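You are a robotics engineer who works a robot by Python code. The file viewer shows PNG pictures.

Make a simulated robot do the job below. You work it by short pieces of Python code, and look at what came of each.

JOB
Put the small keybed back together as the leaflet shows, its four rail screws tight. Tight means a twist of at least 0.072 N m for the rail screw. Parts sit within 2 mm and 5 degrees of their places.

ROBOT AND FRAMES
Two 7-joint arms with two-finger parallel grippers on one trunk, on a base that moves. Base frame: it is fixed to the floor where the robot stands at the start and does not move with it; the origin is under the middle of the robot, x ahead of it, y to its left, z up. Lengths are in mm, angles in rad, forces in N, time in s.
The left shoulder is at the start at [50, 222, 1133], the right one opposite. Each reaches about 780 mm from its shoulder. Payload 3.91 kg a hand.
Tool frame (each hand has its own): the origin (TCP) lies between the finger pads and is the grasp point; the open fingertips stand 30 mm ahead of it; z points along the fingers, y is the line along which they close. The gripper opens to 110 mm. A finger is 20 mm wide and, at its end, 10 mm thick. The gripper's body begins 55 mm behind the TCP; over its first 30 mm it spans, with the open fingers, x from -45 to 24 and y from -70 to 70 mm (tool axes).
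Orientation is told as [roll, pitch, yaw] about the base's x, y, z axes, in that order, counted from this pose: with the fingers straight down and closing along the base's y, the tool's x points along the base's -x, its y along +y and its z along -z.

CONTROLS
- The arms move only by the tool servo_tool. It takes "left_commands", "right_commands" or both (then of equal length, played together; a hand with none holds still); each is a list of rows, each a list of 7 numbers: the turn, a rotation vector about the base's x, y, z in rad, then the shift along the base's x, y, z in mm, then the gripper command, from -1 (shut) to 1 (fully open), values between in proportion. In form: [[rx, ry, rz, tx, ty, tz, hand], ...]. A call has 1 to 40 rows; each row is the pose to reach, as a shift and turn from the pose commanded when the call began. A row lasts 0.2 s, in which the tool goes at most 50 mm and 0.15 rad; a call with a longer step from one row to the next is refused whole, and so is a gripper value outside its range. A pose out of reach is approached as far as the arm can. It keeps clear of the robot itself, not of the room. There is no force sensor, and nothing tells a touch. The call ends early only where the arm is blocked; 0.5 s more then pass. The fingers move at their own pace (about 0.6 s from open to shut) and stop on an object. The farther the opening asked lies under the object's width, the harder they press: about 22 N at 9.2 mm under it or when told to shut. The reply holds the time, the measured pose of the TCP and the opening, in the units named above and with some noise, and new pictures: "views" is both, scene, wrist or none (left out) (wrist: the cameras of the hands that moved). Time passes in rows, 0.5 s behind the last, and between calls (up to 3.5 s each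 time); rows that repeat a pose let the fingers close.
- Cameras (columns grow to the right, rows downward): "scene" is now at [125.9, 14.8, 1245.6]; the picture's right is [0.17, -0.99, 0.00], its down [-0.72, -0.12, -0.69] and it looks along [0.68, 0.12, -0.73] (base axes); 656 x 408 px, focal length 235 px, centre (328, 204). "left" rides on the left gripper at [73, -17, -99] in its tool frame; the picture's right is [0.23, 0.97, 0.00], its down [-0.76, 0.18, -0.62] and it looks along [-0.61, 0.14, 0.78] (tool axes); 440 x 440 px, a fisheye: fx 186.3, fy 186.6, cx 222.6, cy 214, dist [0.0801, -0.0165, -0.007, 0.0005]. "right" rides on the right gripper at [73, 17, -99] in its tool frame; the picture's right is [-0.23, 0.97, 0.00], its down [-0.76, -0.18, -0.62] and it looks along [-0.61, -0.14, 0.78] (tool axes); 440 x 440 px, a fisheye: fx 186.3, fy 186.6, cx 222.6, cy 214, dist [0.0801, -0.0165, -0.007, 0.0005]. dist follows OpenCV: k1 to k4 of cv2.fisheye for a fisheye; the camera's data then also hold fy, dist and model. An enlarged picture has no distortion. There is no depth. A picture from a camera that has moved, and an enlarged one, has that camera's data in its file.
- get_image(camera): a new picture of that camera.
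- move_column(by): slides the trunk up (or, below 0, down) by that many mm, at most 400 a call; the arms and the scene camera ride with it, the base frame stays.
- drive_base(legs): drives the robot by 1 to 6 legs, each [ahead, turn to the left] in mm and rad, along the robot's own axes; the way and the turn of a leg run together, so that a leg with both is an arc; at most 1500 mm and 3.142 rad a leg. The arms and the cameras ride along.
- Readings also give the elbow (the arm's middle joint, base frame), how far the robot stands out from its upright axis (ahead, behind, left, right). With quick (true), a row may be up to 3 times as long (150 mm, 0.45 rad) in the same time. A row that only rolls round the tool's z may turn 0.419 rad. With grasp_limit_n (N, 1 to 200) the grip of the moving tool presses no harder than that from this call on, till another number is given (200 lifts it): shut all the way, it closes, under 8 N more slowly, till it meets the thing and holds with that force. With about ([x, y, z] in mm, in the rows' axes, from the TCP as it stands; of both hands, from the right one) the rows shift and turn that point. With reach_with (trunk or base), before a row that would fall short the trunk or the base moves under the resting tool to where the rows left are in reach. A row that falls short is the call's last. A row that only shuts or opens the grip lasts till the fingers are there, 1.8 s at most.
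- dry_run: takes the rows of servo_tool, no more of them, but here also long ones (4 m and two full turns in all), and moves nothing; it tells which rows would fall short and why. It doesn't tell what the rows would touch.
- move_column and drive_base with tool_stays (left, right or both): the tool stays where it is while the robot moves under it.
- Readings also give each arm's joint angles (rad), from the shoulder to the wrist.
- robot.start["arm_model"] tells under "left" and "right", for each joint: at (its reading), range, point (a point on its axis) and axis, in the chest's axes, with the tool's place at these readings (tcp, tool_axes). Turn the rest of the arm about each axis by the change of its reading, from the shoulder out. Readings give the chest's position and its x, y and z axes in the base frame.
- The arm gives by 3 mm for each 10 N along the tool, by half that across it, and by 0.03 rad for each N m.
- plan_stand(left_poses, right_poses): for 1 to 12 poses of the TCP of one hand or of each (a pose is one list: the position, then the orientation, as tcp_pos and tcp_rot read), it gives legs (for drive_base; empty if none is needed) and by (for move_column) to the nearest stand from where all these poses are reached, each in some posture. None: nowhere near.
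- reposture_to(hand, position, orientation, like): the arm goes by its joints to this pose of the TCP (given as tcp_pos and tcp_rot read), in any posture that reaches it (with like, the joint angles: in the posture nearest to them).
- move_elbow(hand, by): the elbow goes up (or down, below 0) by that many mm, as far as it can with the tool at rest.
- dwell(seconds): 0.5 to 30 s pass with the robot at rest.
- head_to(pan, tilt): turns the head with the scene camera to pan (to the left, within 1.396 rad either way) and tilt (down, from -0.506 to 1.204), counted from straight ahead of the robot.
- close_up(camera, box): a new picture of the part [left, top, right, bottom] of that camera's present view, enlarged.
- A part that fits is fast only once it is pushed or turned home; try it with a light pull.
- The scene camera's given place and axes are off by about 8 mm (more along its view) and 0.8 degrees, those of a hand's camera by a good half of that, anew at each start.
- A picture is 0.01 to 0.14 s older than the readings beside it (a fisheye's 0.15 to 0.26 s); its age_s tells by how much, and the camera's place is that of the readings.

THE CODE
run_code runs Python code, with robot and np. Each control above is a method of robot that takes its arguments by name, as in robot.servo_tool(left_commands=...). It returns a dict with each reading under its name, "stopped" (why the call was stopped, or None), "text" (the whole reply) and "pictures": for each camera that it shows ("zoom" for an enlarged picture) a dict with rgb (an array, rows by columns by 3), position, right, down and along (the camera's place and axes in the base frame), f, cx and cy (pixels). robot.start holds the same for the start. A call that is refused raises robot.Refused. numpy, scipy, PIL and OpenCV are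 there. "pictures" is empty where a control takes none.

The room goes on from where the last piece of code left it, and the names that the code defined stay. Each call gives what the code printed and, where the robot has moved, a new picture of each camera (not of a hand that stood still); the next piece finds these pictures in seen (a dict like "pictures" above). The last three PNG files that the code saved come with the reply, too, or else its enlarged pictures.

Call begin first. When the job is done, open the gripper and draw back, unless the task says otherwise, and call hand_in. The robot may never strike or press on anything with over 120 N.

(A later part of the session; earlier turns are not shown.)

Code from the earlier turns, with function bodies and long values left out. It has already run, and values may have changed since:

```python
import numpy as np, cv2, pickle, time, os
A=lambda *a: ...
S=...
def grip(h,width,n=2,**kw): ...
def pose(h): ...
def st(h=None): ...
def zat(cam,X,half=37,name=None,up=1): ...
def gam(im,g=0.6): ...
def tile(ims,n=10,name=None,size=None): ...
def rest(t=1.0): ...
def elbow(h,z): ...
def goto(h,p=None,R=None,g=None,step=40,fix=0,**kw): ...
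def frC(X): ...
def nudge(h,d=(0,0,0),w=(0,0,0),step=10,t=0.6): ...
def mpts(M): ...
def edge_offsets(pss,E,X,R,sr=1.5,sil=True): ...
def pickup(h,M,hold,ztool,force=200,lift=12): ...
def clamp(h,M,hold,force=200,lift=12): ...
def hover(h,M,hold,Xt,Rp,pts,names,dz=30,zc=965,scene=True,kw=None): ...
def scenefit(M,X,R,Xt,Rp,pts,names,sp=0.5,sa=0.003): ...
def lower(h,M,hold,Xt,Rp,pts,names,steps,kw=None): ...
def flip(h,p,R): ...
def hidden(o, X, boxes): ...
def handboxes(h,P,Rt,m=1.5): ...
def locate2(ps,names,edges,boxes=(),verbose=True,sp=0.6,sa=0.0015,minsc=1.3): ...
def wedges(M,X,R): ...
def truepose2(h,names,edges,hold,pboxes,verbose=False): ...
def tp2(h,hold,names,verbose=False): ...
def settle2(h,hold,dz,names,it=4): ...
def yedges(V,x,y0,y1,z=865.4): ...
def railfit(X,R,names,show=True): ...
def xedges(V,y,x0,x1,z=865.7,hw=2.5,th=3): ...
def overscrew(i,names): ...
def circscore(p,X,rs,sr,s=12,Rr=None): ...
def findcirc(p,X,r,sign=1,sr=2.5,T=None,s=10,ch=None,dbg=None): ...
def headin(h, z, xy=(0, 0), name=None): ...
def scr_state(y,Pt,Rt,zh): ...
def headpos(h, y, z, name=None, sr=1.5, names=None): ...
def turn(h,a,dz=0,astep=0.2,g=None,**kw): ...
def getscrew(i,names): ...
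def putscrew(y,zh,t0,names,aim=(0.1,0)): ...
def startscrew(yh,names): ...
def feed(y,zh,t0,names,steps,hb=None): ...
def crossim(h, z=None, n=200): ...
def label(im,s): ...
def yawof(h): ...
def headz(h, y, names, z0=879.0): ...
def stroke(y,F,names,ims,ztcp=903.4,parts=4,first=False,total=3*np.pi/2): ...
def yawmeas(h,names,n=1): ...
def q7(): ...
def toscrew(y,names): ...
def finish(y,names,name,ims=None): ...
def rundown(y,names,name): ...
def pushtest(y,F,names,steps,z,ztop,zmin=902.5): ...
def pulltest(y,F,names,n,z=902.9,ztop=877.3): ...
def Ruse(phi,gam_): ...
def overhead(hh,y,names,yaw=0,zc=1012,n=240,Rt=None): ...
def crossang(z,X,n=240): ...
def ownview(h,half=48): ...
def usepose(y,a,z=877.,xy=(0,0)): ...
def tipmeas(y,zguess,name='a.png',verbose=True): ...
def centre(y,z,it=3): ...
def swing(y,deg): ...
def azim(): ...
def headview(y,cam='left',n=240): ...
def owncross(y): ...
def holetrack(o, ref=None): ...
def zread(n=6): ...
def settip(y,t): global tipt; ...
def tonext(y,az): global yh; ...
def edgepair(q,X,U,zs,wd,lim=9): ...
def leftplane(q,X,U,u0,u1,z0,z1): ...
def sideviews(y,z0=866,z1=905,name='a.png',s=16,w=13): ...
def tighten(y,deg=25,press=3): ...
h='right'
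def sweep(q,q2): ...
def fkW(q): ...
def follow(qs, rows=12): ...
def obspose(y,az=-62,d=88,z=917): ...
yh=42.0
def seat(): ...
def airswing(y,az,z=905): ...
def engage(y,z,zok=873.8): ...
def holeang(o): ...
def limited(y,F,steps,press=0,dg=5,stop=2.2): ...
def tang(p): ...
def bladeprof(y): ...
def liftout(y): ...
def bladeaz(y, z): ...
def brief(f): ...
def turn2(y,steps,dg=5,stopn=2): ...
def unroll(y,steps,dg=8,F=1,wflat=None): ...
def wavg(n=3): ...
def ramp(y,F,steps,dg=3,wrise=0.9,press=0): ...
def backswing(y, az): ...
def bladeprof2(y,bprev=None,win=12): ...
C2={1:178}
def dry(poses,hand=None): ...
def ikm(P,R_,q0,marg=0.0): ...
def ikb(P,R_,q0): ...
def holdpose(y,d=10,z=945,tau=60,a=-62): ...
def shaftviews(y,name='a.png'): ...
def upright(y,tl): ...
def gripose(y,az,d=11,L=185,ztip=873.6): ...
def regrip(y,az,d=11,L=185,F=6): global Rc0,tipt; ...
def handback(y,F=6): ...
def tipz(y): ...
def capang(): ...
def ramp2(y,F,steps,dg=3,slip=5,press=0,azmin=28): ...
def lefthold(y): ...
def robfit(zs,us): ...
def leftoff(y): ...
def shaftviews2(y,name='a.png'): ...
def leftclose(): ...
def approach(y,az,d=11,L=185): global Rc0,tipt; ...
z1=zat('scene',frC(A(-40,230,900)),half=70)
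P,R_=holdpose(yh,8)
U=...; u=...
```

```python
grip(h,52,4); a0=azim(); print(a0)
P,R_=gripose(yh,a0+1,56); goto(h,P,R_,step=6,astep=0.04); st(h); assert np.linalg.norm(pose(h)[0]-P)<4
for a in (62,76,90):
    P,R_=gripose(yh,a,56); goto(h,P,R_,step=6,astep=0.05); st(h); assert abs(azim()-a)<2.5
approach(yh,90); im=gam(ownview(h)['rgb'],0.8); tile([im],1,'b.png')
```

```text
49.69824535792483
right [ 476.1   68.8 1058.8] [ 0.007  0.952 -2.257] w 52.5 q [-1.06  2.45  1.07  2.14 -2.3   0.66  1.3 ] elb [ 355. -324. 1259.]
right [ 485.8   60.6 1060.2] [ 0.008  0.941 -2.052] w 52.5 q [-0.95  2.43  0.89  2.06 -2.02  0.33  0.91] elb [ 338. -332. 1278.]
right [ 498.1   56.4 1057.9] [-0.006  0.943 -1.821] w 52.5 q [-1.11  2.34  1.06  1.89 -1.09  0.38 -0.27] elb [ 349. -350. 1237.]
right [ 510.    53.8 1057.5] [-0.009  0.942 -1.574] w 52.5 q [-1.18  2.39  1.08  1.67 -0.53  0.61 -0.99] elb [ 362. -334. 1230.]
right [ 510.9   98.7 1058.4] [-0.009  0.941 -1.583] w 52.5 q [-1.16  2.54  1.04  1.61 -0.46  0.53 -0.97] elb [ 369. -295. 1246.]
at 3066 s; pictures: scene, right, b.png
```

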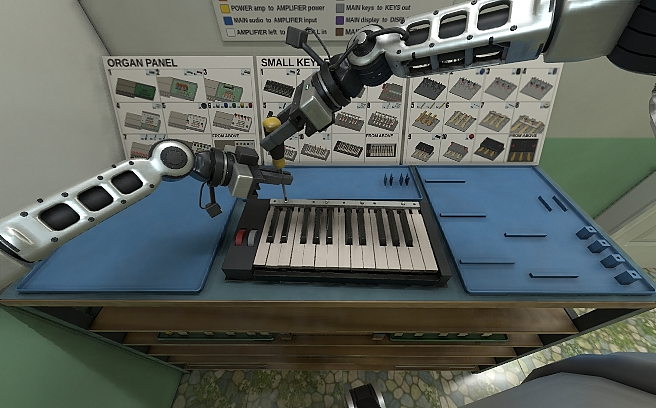

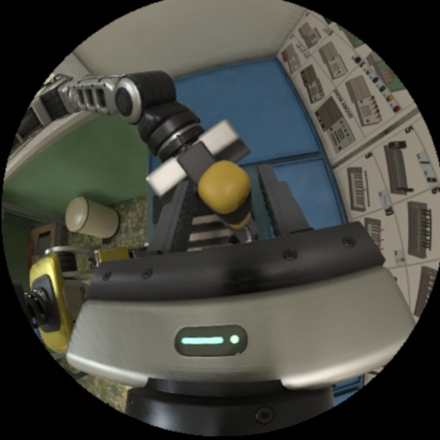

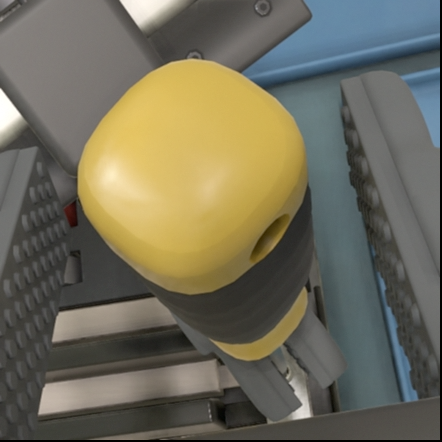

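```python
handback(yh,F=6); st(h); tz,out=tipz(yh); print(tz); assert tz<873.9
res=ramp2(yh,6,12,dg=3,slip=4.5,press=1,azmin=52)
```

```text
right w 33.5
right [ 510.5   99.5 1060. ] [-0.005  0.94  -1.572] w 33.5 q [-1.16  2.54  1.04  1.6  -0.46  0.54 -0.98] elb [ 372. -296. 1244.]
873.3999999999957
F 6 start az 90.3 blade 8.6 cap 4.8 w 33.50 z 873.40 [206.1 220.3]
  az 87.2 blade 5.1 cap 4.3 (d -0.5, sum -0.5) w 33.50 z 873.40 [206.1 220. ] [-1.13  2.54  1.01  1.64 -0.46  0.47 -0.93]
  az 84.0 blade 1.6 cap 4.3 (d 0.0, sum -0.5) w 33.50 z 873.50 [206.4 220.1] [-1.09  2.55  0.96  1.69 -0.47  0.4  -0.87]
  az 81.4 blade -0.6 cap 4.7 (d 0.4, sum -0.1) w 33.50 z 873.50 [206.2 219.3] [-1.05  2.56  0.91  1.72 -0.48  0.33 -0.82]
  az 78.4 blade -3.3 cap 5.4 (d 0.7, sum 0.6) w 33.20 z 873.60 [205.5 219.1] [-1.03  2.56  0.91  1.76 -0.64  0.28 -0.61]
  az 75.6 blade -5.9 cap 5.5 (d 0.1, sum 0.7) w 33.40 z 873.60 [205.7 218.8] [-1.02  2.56  0.91  1.78 -0.82  0.25 -0.39]
  az 72.7 blade -8.8 cap 6.2 (d 0.7, sum 1.4) w 33.50 z 873.60 [205.2 219.2] [-1.02  2.56  0.91  1.82 -1.1   0.22 -0.08]
  az 69.4 blade -11.7 cap 6.6 (d 0.4, sum 1.8) w 33.50 z 873.60 [205.3 218.6] [-1.02  2.56  0.93  1.85 -1.45  0.23  0.3 ]
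  az 66.1 blade -14.7 cap 7.0 (d 0.4, sum 2.2) w 33.60 z 873.55 [205.5 219.1] [-1.02  2.56  0.94  1.87 -1.73  0.27  0.61]
  az 63.6 blade -17.5 cap 7.1 (d 0.1, sum 2.3) w 33.40 z 873.65 [205.5 219.3] [-1.04  2.55  0.98  1.89 -1.88  0.32  0.78]
  az 60.0 blade -19.0 cap 7.8 (d 0.7, sum 3.0) w 33.60 z 873.50 [205.6 219.3] [-1.07  2.54  1.03  1.92 -2.01  0.41  0.93]
  az 57.1 blade -22.0 cap 7.3 (d -0.5, sum 2.5) w 33.60 z 873.45 [205.6 219.3] [-1.1   2.54  1.07  1.94 -2.1   0.48  1.03]
  az 54.1 blade -24.7 cap 7.4 (d 0.1, sum 2.6) w 33.60 z 873.50 [205.7 219.2] [-1.12  2.55  1.1   1.96 -2.17  0.56  1.13]
end
at 3099 s; pictures: scene, right, left, b.png, a.png
```

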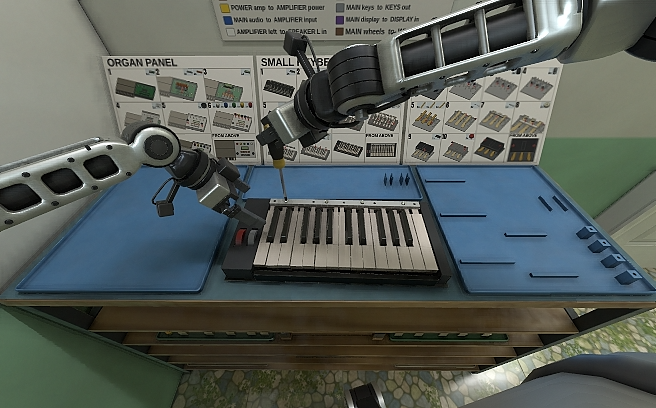

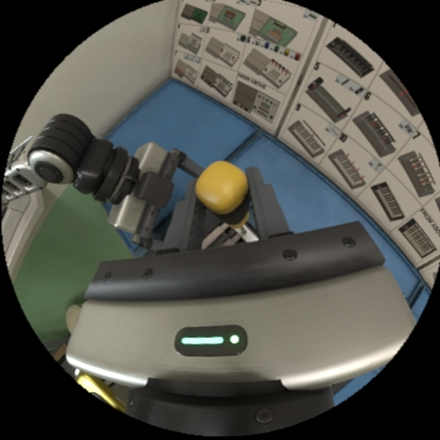

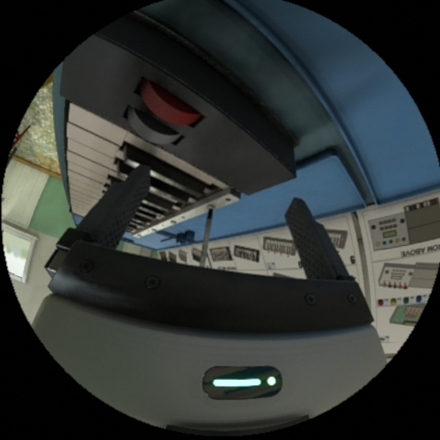

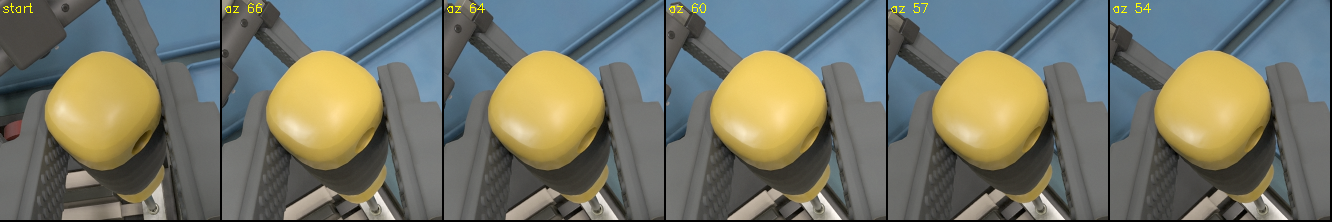

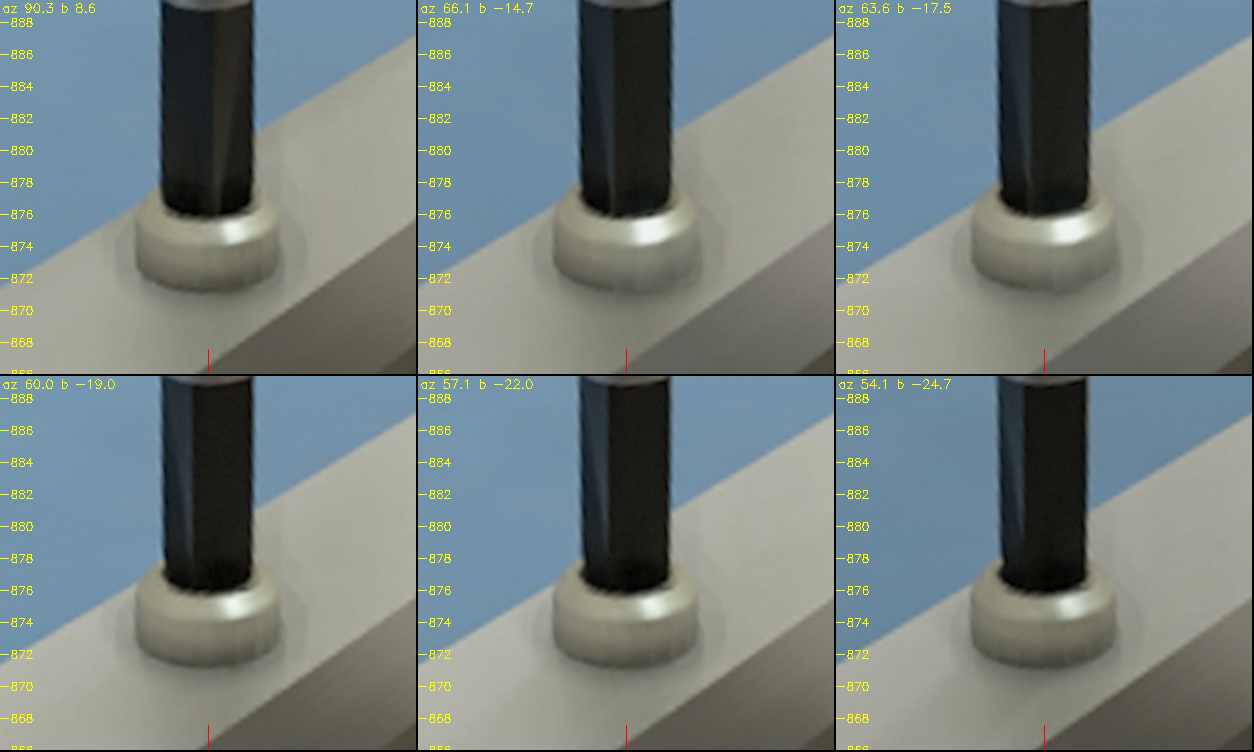

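```python
res=ramp2(yh,4,2,dg=2.2,slip=4.5,azmin=45)
```

```text
F 4 start az 53.6 blade -25.2 cap 7.5 w 33.60 z 873.50 [205.8 219.2]
  az 52.2 blade -26.5 cap 7.8 (d 0.3, sum 0.3) w 33.50 z 873.50 [205.5 220. ] [-1.12  2.55  1.11  1.96 -2.19  0.6   1.18]
  az 49.9 blade -28.1 cap 8.0 (d 0.2, sum 0.5) w 33.50 z 873.45 [205.4 220.1] [-1.13  2.56  1.12  1.97 -2.22  0.65  1.23]
end
at 3104 s; pictures: scene, right, b.png, a.png
```

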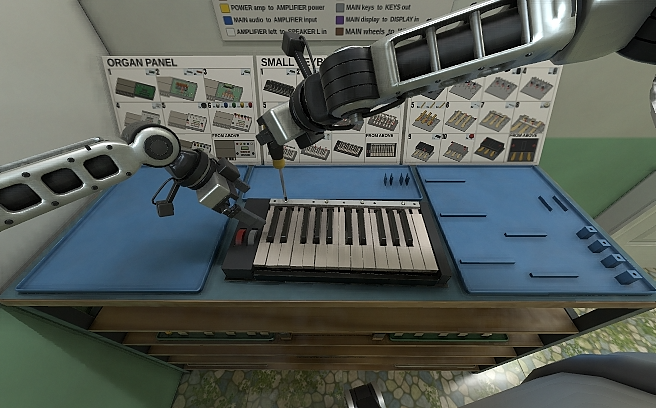

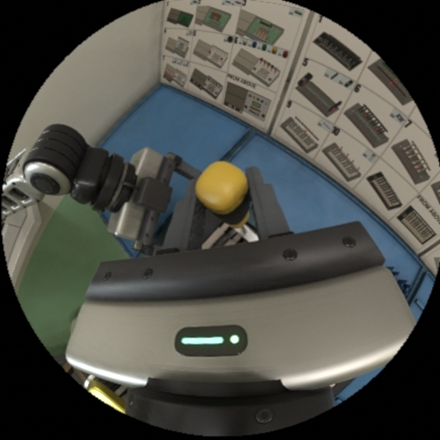

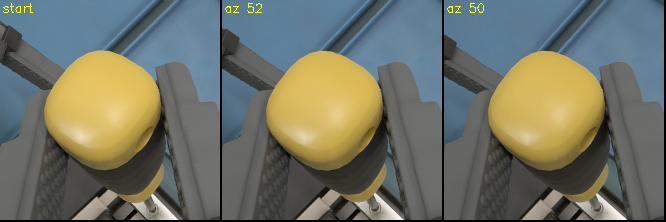

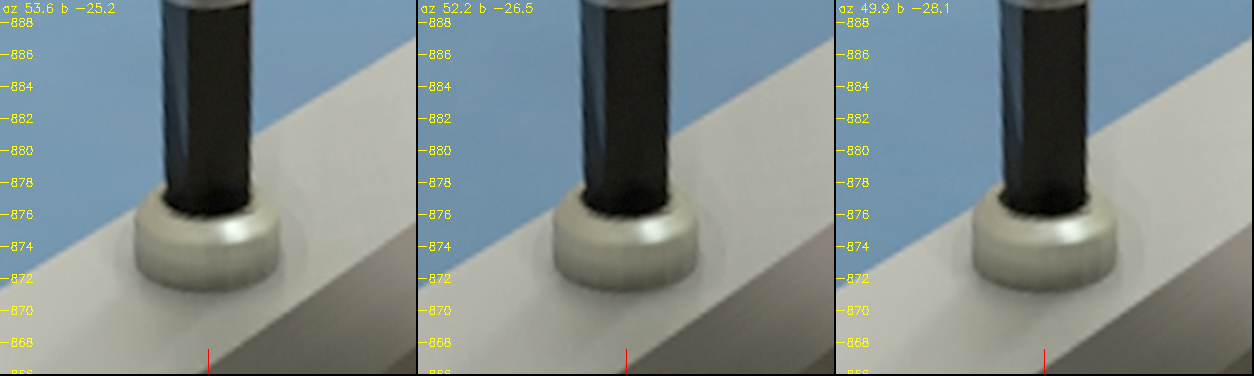

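```python
def lefthold(y):
    P,R_=holdpose(y,88,950,30); goto('left',P,R_,step=10)
    P,R_=holdpose(y,88); goto('left',P,R_,step=10,astep=0.08); rest(0.8)
    tl=shaftviews2(y,'b.png')
    if np.linalg.norm(tl)>0.012:
        assert np.linalg.norm(tl)<0.07
        upright(y,tl); tl=shaftviews2(y,'b.png')
    r=dry([holdpose(y,40),holdpose(y,8)],'left'); assert 'every row' in r['text']
    grip('left',40,3)
    P,R_=holdpose(y,8); goto('left',P,R_,step=8); rest(0.8); st('left')
    u,U=leftoff(y)
    for i in range(2):
        if abs(u)>0.7:
            assert abs(u)<3
            nudge('left',list(U*u),t=0.8); u,U=leftoff(y)
    assert abs(u)<1.0
    leftclose()
lefthold(yh)
grip(h,52,4); a0=azim(); print(a0)
P,R_=gripose(yh,a0+1,56); goto(h,P,R_,step=6,astep=0.04); st(h); assert np.linalg.norm(pose(h)[0]-P)<4
for a in (62,76,89):
    P,R_=gripose(yh,a,56); goto(h,P,R_,step=6,astep=0.05); st(h); assert abs(azim()-a)<2.5
approach(yh,89); im=gam(ownview(h)['rgb'],0.8); tile([im],1,'b.png')
```

```text
scene [0.3  0.28 0.28 0.28 0.23 0.25 0.25] slope -0.0008
left [0.7  0.93] slope 0.0024
tilt [-0.003  0.   ] deg 0.17
every row is in reach
left [507.3 118.  949.4] [-0.01  -1.048 -1.075] w 39.6 q [ 1.13  0.57 -1.28  1.52  1.82 -0.68 -0.72] elb [ 190.  424. 1046.]
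shaft off mid-plane [-1.55 -1.55 -1.7  -1.68 -1.65 -1.6  -1.65] 7
shaft off mid-plane [ 0.05 -0.   -0.   -3.23 -3.88 -0.15 -0.08] 5
left w 5.6
49.75035797062044
right [ 476.6   67.8 1057.7] [-0.005  0.941 -2.261] w 51.5 q [-1.06  2.44  1.06  2.14 -2.28  0.65  1.28] elb [ 351. -324. 1256.]
right [ 485.4   60.4 1057.8] [ 0.002  0.949 -2.058] w 51.5 q [-0.96  2.42  0.9   2.06 -2.04  0.33  0.92] elb [ 340. -333. 1277.]
right [ 496.7   56.6 1060.5] [ 0.006  0.946 -1.808] w 51.5 q [-1.16  2.33  1.12  1.89 -1.17  0.41 -0.22] elb [ 349. -353. 1229.]
right [ 510.8   56.4 1056.4] [-0.008  0.945 -1.596] w 51.5 q [-1.18  2.39  1.08  1.69 -0.55  0.58 -0.96] elb [ 356. -341. 1231.]
right [ 510.6   99.  1058.6] [ 0.003  0.952 -1.586] w 51.5 q [-1.17  2.53  1.06  1.63 -0.49  0.51 -0.95] elb [ 370. -300. 1243.]
at 3134 s; pictures: scene, right, left, a.png, b.png
```

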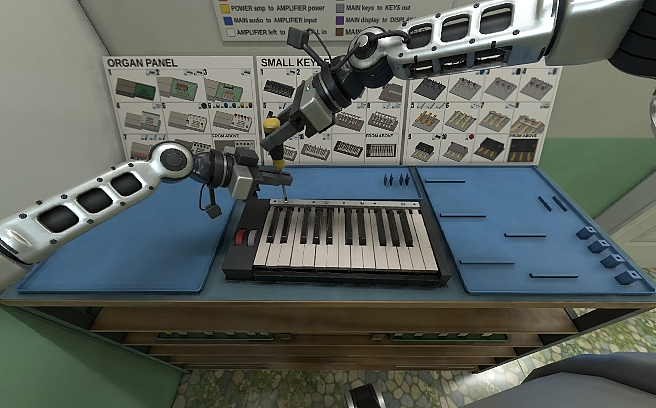

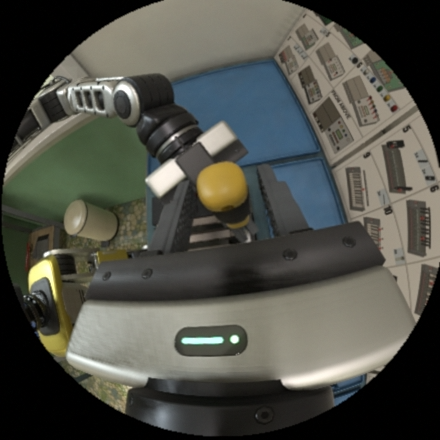

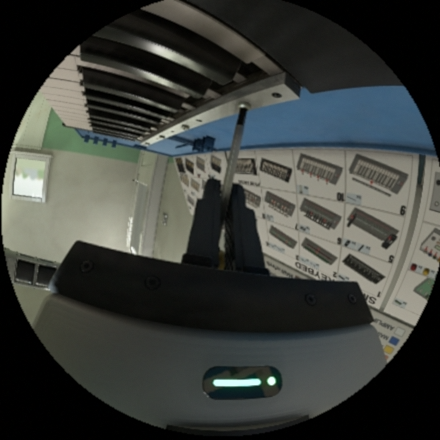

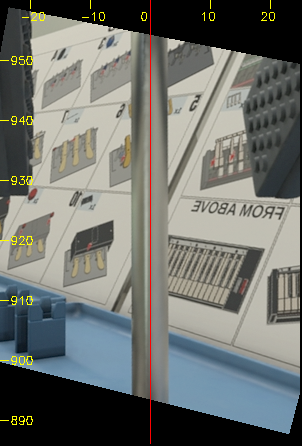

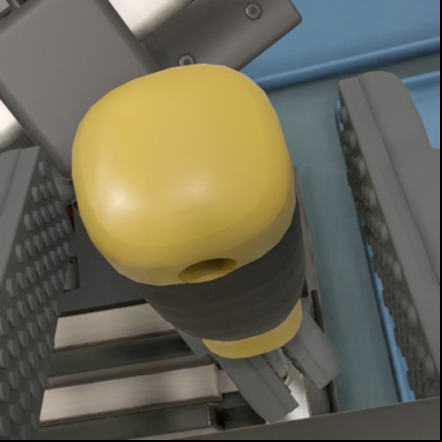

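```python
handback(yh,F=3); st(h); tz,out=tipz(yh); print(tz); assert tz<873.9
res=ramp2(yh,3,12,dg=3,slip=14,press=1,azmin=52)
```

```text
right w 32.6
right [ 510.6   99.1 1058.7] [ 0.001  0.952 -1.586] w 32.6 q [-1.17  2.53  1.06  1.62 -0.49  0.51 -0.94] elb [ 370. -299. 1241.]
873.6499999999954
F 3 start az 89.0 blade -29.3 cap 61.8 w 32.60 z 873.65 [205.9 218.2]
  az 86.2 blade -30.0 cap 63.0 (d 1.2, sum 1.2) w 32.90 z 873.50 [205.5 215.9] [-1.14  2.53  1.02  1.66 -0.5   0.44 -0.89]
  az 82.9 blade -31.9 cap 64.4 (d 1.5, sum 2.7) w 33.00 z 873.70 [205.1 215.3] [-1.09  2.54  0.96  1.7  -0.51  0.38 -0.83]
  az 80.2 blade -34.1 cap 65.2 (d 0.8, sum 3.4) w 32.80 z 873.65 [204.8 213.7] [-1.04  2.56  0.91  1.74 -0.51  0.3  -0.77]
  az 77.3 blade 25.2 cap 65.9 (d 0.7, sum 4.1) w 33.00 z 873.45 [204.3 213.2] [-1.03  2.56  0.9   1.77 -0.67  0.25 -0.58]
  az 74.5 blade -36.4 cap 66.5 (d 0.6, sum 4.7) w 33.10 z 873.65 [204.7 214. ] [-1.02  2.56  0.91  1.8  -0.91  0.23 -0.3 ]
  az 71.1 blade -25.2 cap 66.8 (d 0.2, sum 5.0) w 33.40 z 873.45 [204.8 214.2] [-1.02  2.56  0.92  1.84 -1.28  0.22  0.1 ]
  az 68.2 blade 14.7 cap 66.7 (d -0.1, sum 4.9) w 33.50 z 873.60 [203.6 213. ] [-1.02  2.56  0.92  1.86 -1.57  0.23  0.43]
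  az 65.3 blade -18.1 cap 66.9 (d 0.2, sum 5.2) w 33.50 z 873.60 [203.5 212.1] [-1.03  2.56  0.94  1.89 -1.84  0.27  0.72]
  az 62.2 blade -4.3 cap 67.5 (d 0.6, sum 5.8) w 33.50 z 873.50 [203.5 212.5] [-1.06  2.54  1.    1.91 -1.96  0.35  0.86]
  az 59.2 blade -27.7 cap 68.2 (d 0.7, sum 6.5) w 33.70 z 873.65 [203.9 211.7] [-1.09  2.54  1.05  1.93 -2.08  0.44  0.98]
  az 56.2 blade -23.6 cap 68.9 (d 0.7, sum 7.2) w 33.70 z 873.60 [203.2 211.6] [-1.12  2.54  1.08  1.95 -2.14  0.51  1.07]
  az 53.0 blade -2.0 cap 69.9 (d 1.0, sum 8.1) w 33.70 z 873.60 [203.2 210.6] [-1.14  2.54  1.12  1.97 -2.22  0.59  1.17]
range
at 3167 s; pictures: scene, right, left, b.png, a.png
```

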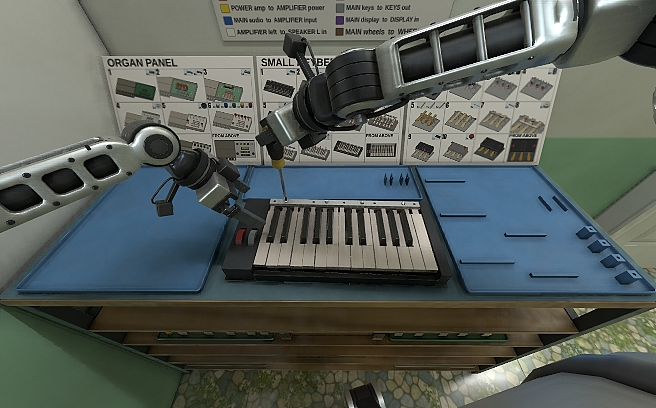

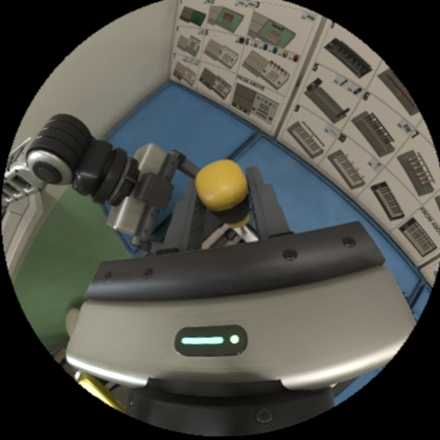

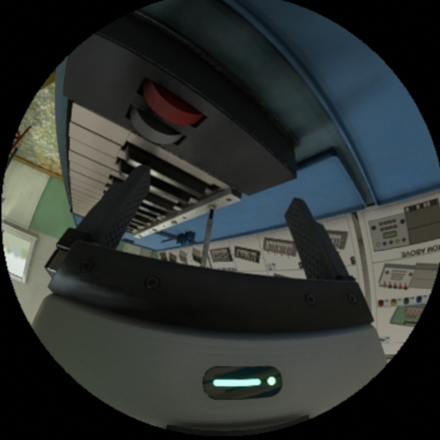

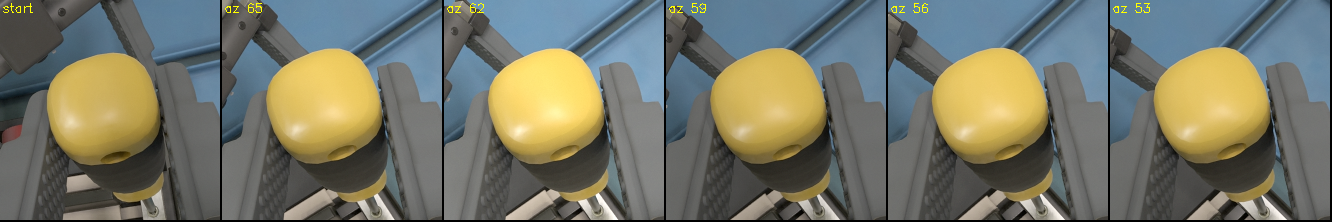

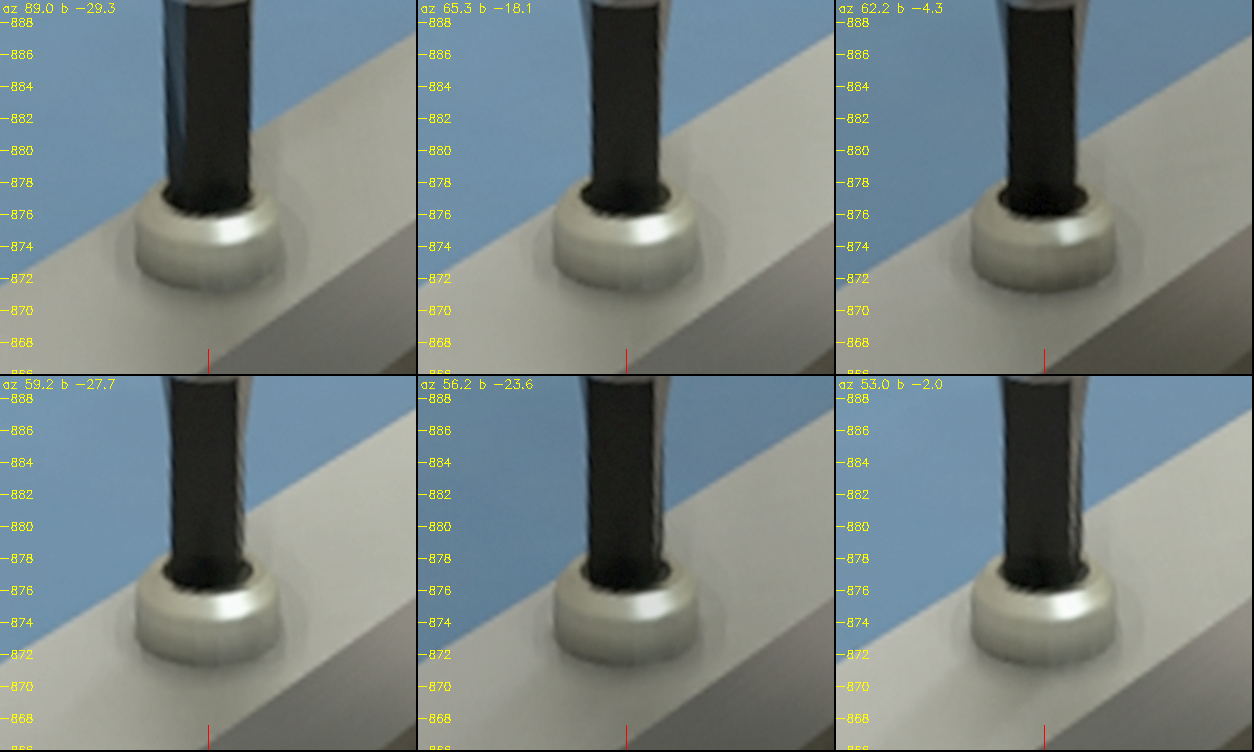

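```python
c=liftout(yh); az=azim(); rho=(166-az-c)%90; print('rho',rho,'cap',capang()[0],'S3 engage',(166-rho-32)%90,'S1',(166-rho-88)%90); st(h)
```

```text
cross 16 az 53.2 width 33.2
rho 6.760732822338895 cap 70.52230693174823 S3 engage 37.239267177661105 S1 71.2392671776611
right [ 502.4  101.5 1087.2] [ 0.006  0.947 -2.205] w 33.2 q [-1.04  2.55  1.1   1.95 -2.06  0.57  1.08] elb [ 357. -299. 1274.]
at 3172 s; pictures: scene, right, b.png
```

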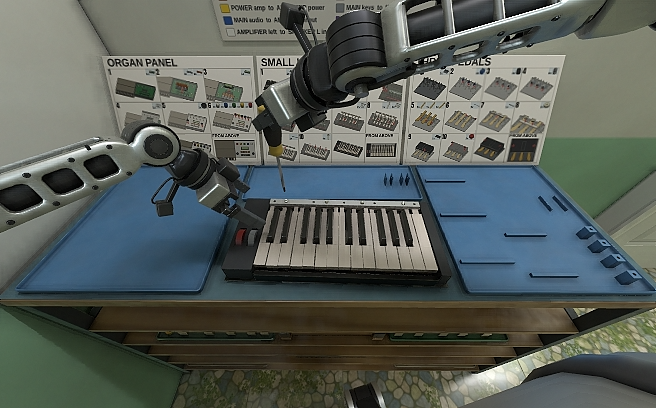

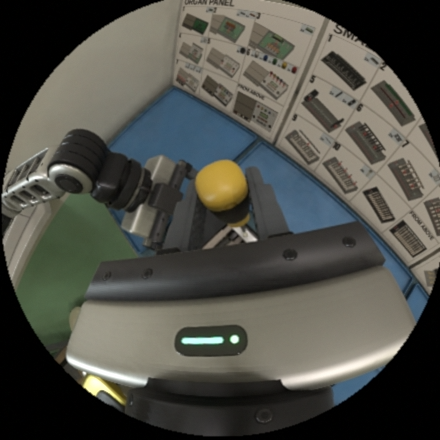

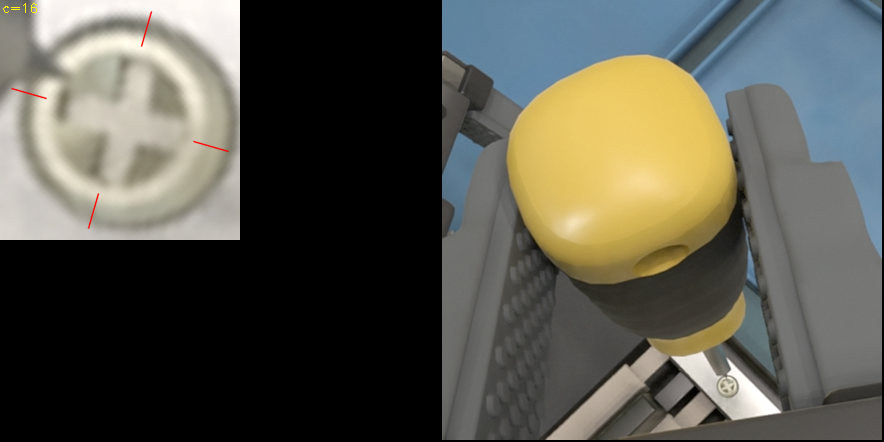

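```python
C2[0]=196
P,R_=usepose(yh,71.5,908); goto(h,P,R_,step=8,astep=0.05); st(h); assert abs(azim()-71.5)<2
tonext(42.0,72.0); print(azim()); assert abs(azim()-72)<2
t,out=tipmeas(yh,890); assert abs(t[2]-890)<2.5 and np.hypot(t[0],t[1])<6
settip(yh,t)
t=engage(yh,t[2]); print(t); st(h)
```

```text
right [ 508.3  101.2 1094.4] [ 0.001  0.948 -1.9  ] w 33.2 q [-1.1   2.49  1.14  1.81 -1.32  0.42  0.1 ] elb [ 359. -311. 1254.]
right [ 505.1    5.6 1076.5] [-0.012  0.946 -1.892] w 33.2 q [-0.95  2.22  0.91  1.95 -0.95  0.39 -0.38] elb [ 319. -383. 1254.]
72.44405772842089
tip off (W) [1.96 0.02] z 891.70
tip in tool [-143.77    2.8   116.43]
tip off (W) [ 1.94 -0.  ] z 891.74
tip off (W) [0.07 0.08] z 891.55
tip off (W) [-0.56  0.29] z 879.80
tip off (W) [0.46 0.36] z 879.53
tip off (W) [0.78 0.41] z 878.00
tip off (W) [0.96 0.54] z 876.14
tip off (W) [ 0.89 -0.39] z 874.78
tip off (W) [ 1.   -0.56] z 874.57
tip off (W) [ 0.8  -0.82] z 873.63
[  0.801  -0.815 873.626]
right [ 503.3    5.  1057.9] [-0.005  0.941 -1.888] w 33.2 q [-0.97  2.23  0.88  1.96 -0.97  0.35 -0.39] elb [ 321. -384. 1251.]
at 3192 s; pictures: scene, right, left, a.png
```

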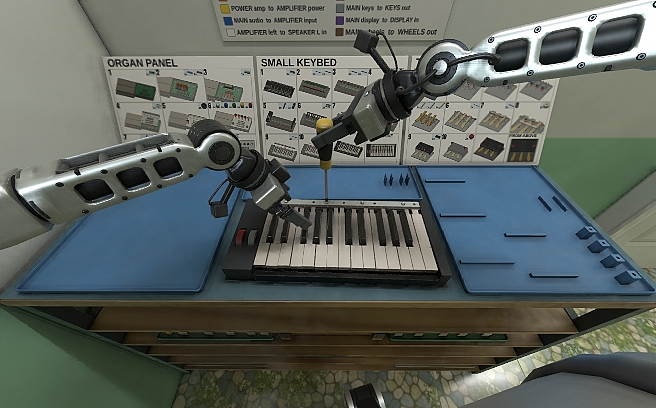

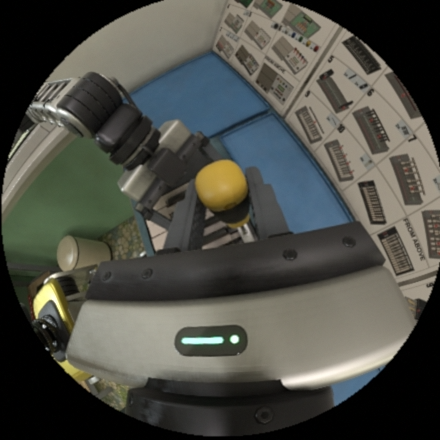

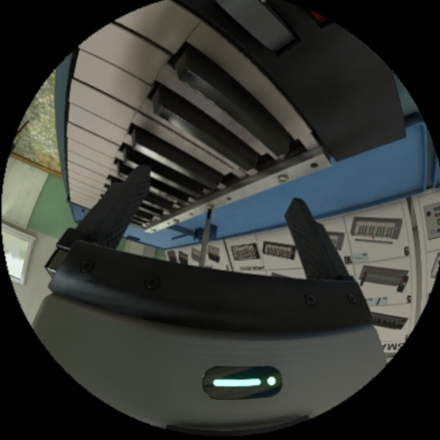

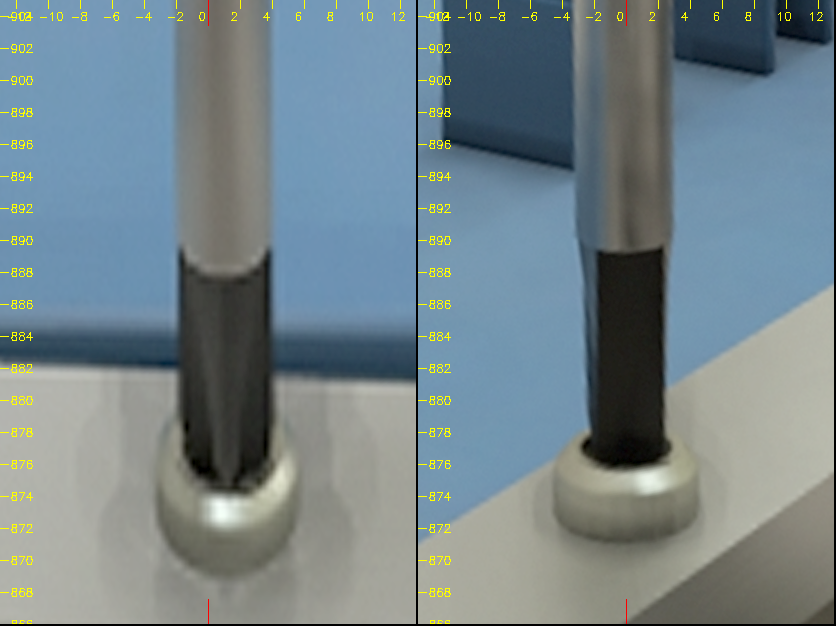

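```python
res=ramp2(yh,3,4,dg=2.5,slip=3.5,press=1,azmin=40)
```

```text
F 3 start az 72.1 blade 20.9 cap 69.0 w 33.70 z 873.50 [202.7 210.7]
  az 70.2 blade 20.5 cap 69.1 (d 0.1, sum 0.1) w 33.70 z 873.55 [202.3 209.7] [-0.92  2.25  0.81  1.98 -1.01  0.28 -0.31]
  az 67.4 blade -27.7 cap 69.8 (d 0.7, sum 0.8) w 33.80 z 873.45 [202.5 209.7] [-0.83  2.31  0.7   2.01 -1.05  0.2  -0.19]
  az 64.8 blade -27.2 cap 70.7 (d 0.8, sum 1.6) w 33.80 z 873.45 [202.  209.3] [-0.75  2.39  0.59  2.03 -1.07  0.11 -0.09]
  az 62.3 blade -24.2 cap 71.6 (d 0.9, sum 2.6) w 34.10 z 873.45 [201.  207.8] [-0.68  2.48  0.48  2.06 -1.04 -0.   -0.02]
end
at 3201 s; pictures: scene, right, b.png, a.png
```

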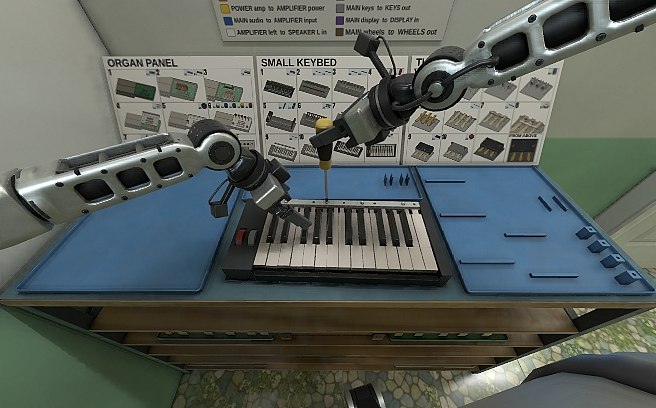

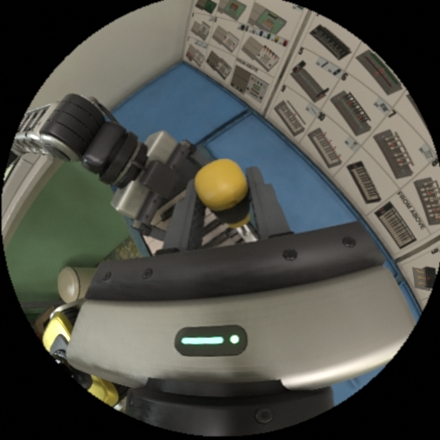

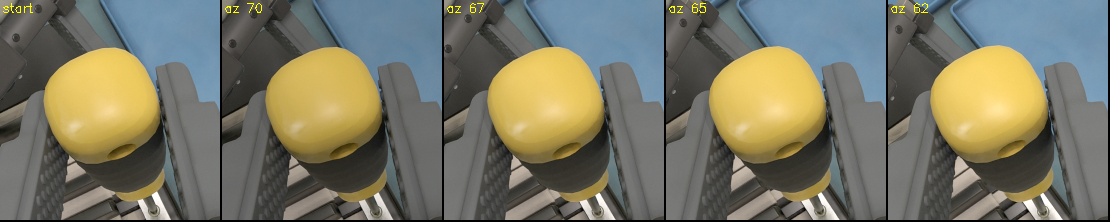

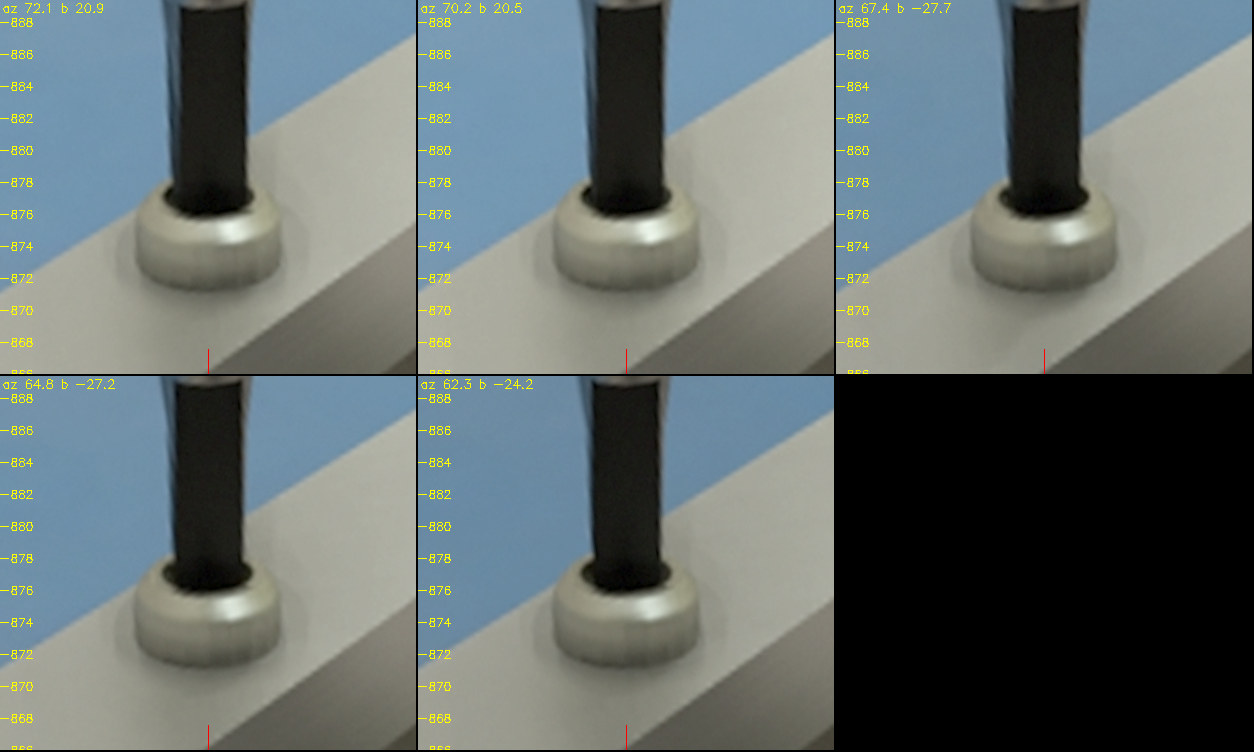

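```python
res=ramp2(yh,3,3,dg=2.5,slip=5,azmin=40)
c=liftout(yh); az=azim(); rho=(166-az-c)%90; print('rho',rho,'cap',capang()[0],'S3 engage',(166-rho-32)%90); st(h)
```

```text
F 3 start az 62.4 blade -23.8 cap 71.7 w 34.10 z 873.50 [201.  207.9]
  az 59.8 blade -25.2 cap 72.8 (d 1.1, sum 1.1) w 34.00 z 873.45 [201.8 207.6] [-0.63  2.56  0.41  2.08 -0.87 -0.08 -0.12]
  az 57.0 blade -26.1 cap 73.8 (d 1.1, sum 2.2) w 33.90 z 873.50 [202.  208.1] [-0.63  2.56  0.43  2.1  -0.15 -0.11 -0.81]
  az 54.8 blade -24.2 cap 74.8 (d 1.0, sum 3.1) w 34.10 z 873.55 [201.8 208.3] [-0.62  2.57  0.44  2.12  0.07 -0.14 -0.98]
end
cross 9 az 54.5 width 33.1
rho 12.507952412441284 cap 75.33663213490614 S3 engage 31.492047587558716
right [ 501.4    8.1 1086.8] [-0.002  0.942 -2.193] w 33.1 q [-0.53  2.58  0.44  2.1   0.55 -0.09 -1.39] elb [ 279. -315. 1364.]
at 3212 s; pictures: scene, right, a.png, b.png
```

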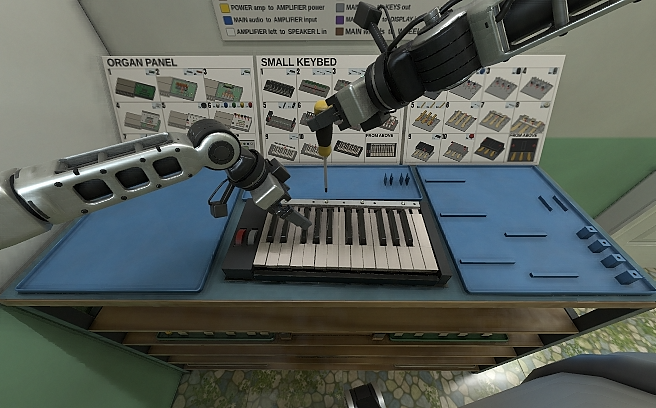

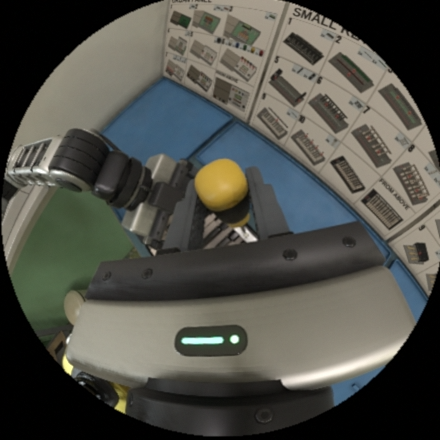

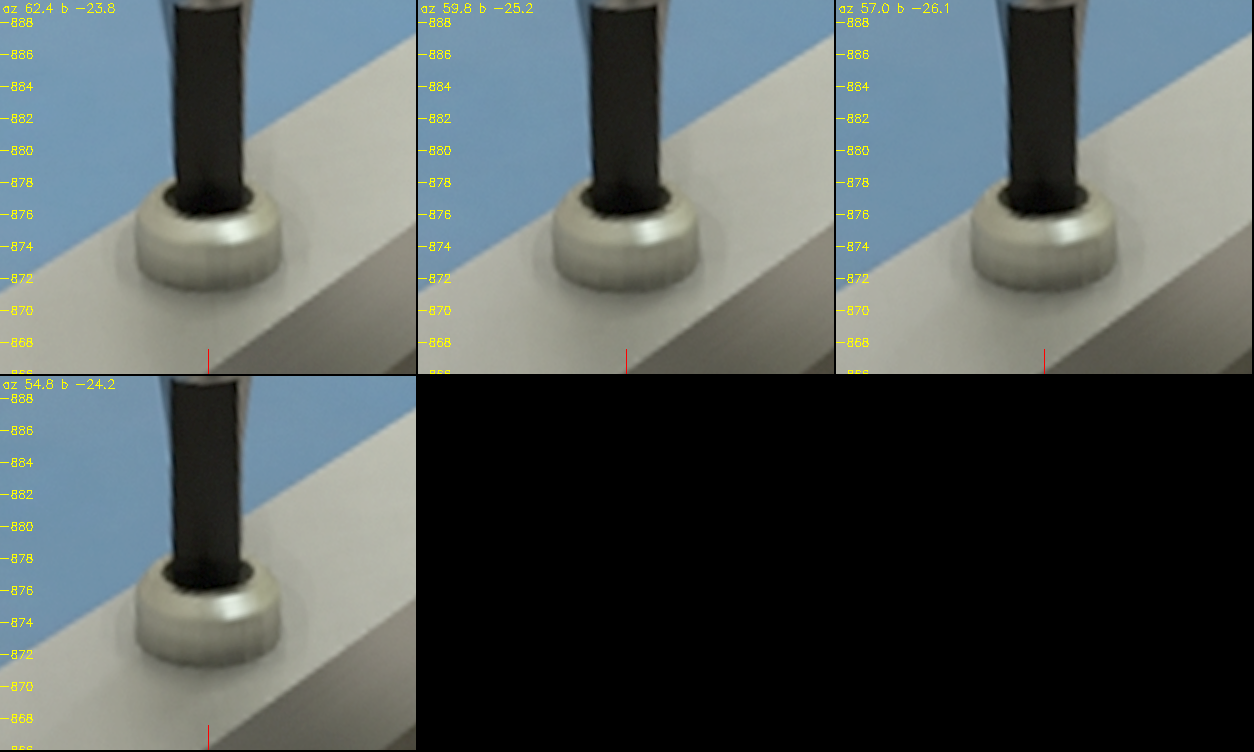

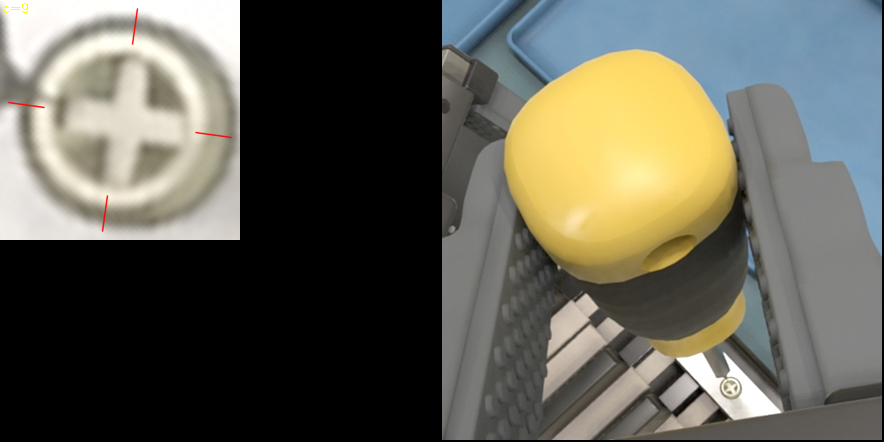

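```python
C2[1]=189
P,R_=usepose(42.0,45.0,910); goto(h,P,R_,step=10,astep=0.06); elbow(h,1375); st(h)
P,R_=usepose(42.0,80.0,910); goto(h,P,R_,step=10,astep=0.07); rest(0.5); st(h)
assert abs(azim()-80)<2 and abs(S[h+'_joint angles'][4])<1.0
P,R_=usepose(-42.0,90.0,912); goto(h,P,R_,step=12,astep=0.06)
P,R_=usepose(-137.85,105.0,912); goto(h,P,R_,step=12,astep=0.06); st(h)
tonext(-137.85,122.5); print(azim()); assert abs(azim()-122.5)<2
t,out=tipmeas(yh,890); assert abs(t[2]-890)<2.5 and np.hypot(t[0],t[1])<6
settip(yh,t)
t=engage(yh,t[2],zok=873.4); print(t); st(h)
```

```text
right [ 498.1    8.8 1096.1] [-0.008  0.947 -2.362] w 33.1 q [-0.55  2.55  0.55  2.16  0.82 -0.33 -1.54] elb [ 281. -323. 1360.]
right [ 503.1    6.1 1093.4] [ 0.001  0.949 -1.744] w 33.1 q [-0.63  2.51  0.44  1.86  0.3   0.46 -1.51] elb [ 299. -331. 1341.]
right [ 499.4 -177.1 1094.7] [-0.005  0.946 -1.308] w 33.1 q [-0.63  2.17  0.34  1.48 -0.05  1.32 -1.76] elb [ 277. -409. 1281.]
right [ 503.6 -176.  1073.5] [-0.006  0.946 -1.009] w 33.1 q [-0.87  2.31  0.44  1.27 -0.03  1.58 -2.  ] elb [ 321. -370. 1270.]
122.61240268998846
tip off (W) [-1.27 -2.36] z 889.60
tip in tool [-143.72    2.46  115.1 ]
tip off (W) [-1.19 -2.4 ] z 889.77
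tip off (W) [0.93 0.59] z 889.62
tip off (W) [-0.73 -0.3 ] z 889.77
tip off (W) [-0.48 -0.22] z 880.48
tip off (W) [-0.53 -0.06] z 878.72
tip off (W) [-0.32 -0.24] z 876.76
tip off (W) [-0.19 -0.49] z 875.24
tip off (W) [-0.13 -0.63] z 875.07
tip off (W) [ 0.8  -1.47] z 873.03
[  0.802  -1.468 873.034]
right [ 504.9 -173.3 1056.7] [ 0.002  0.94  -1.007] w 33.1 q [-0.9   2.31  0.44  1.27 -0.04  1.54 -2.02] elb [ 322. -369. 1265.]
at 3241 s; pictures: scene, right, left, a.png
```

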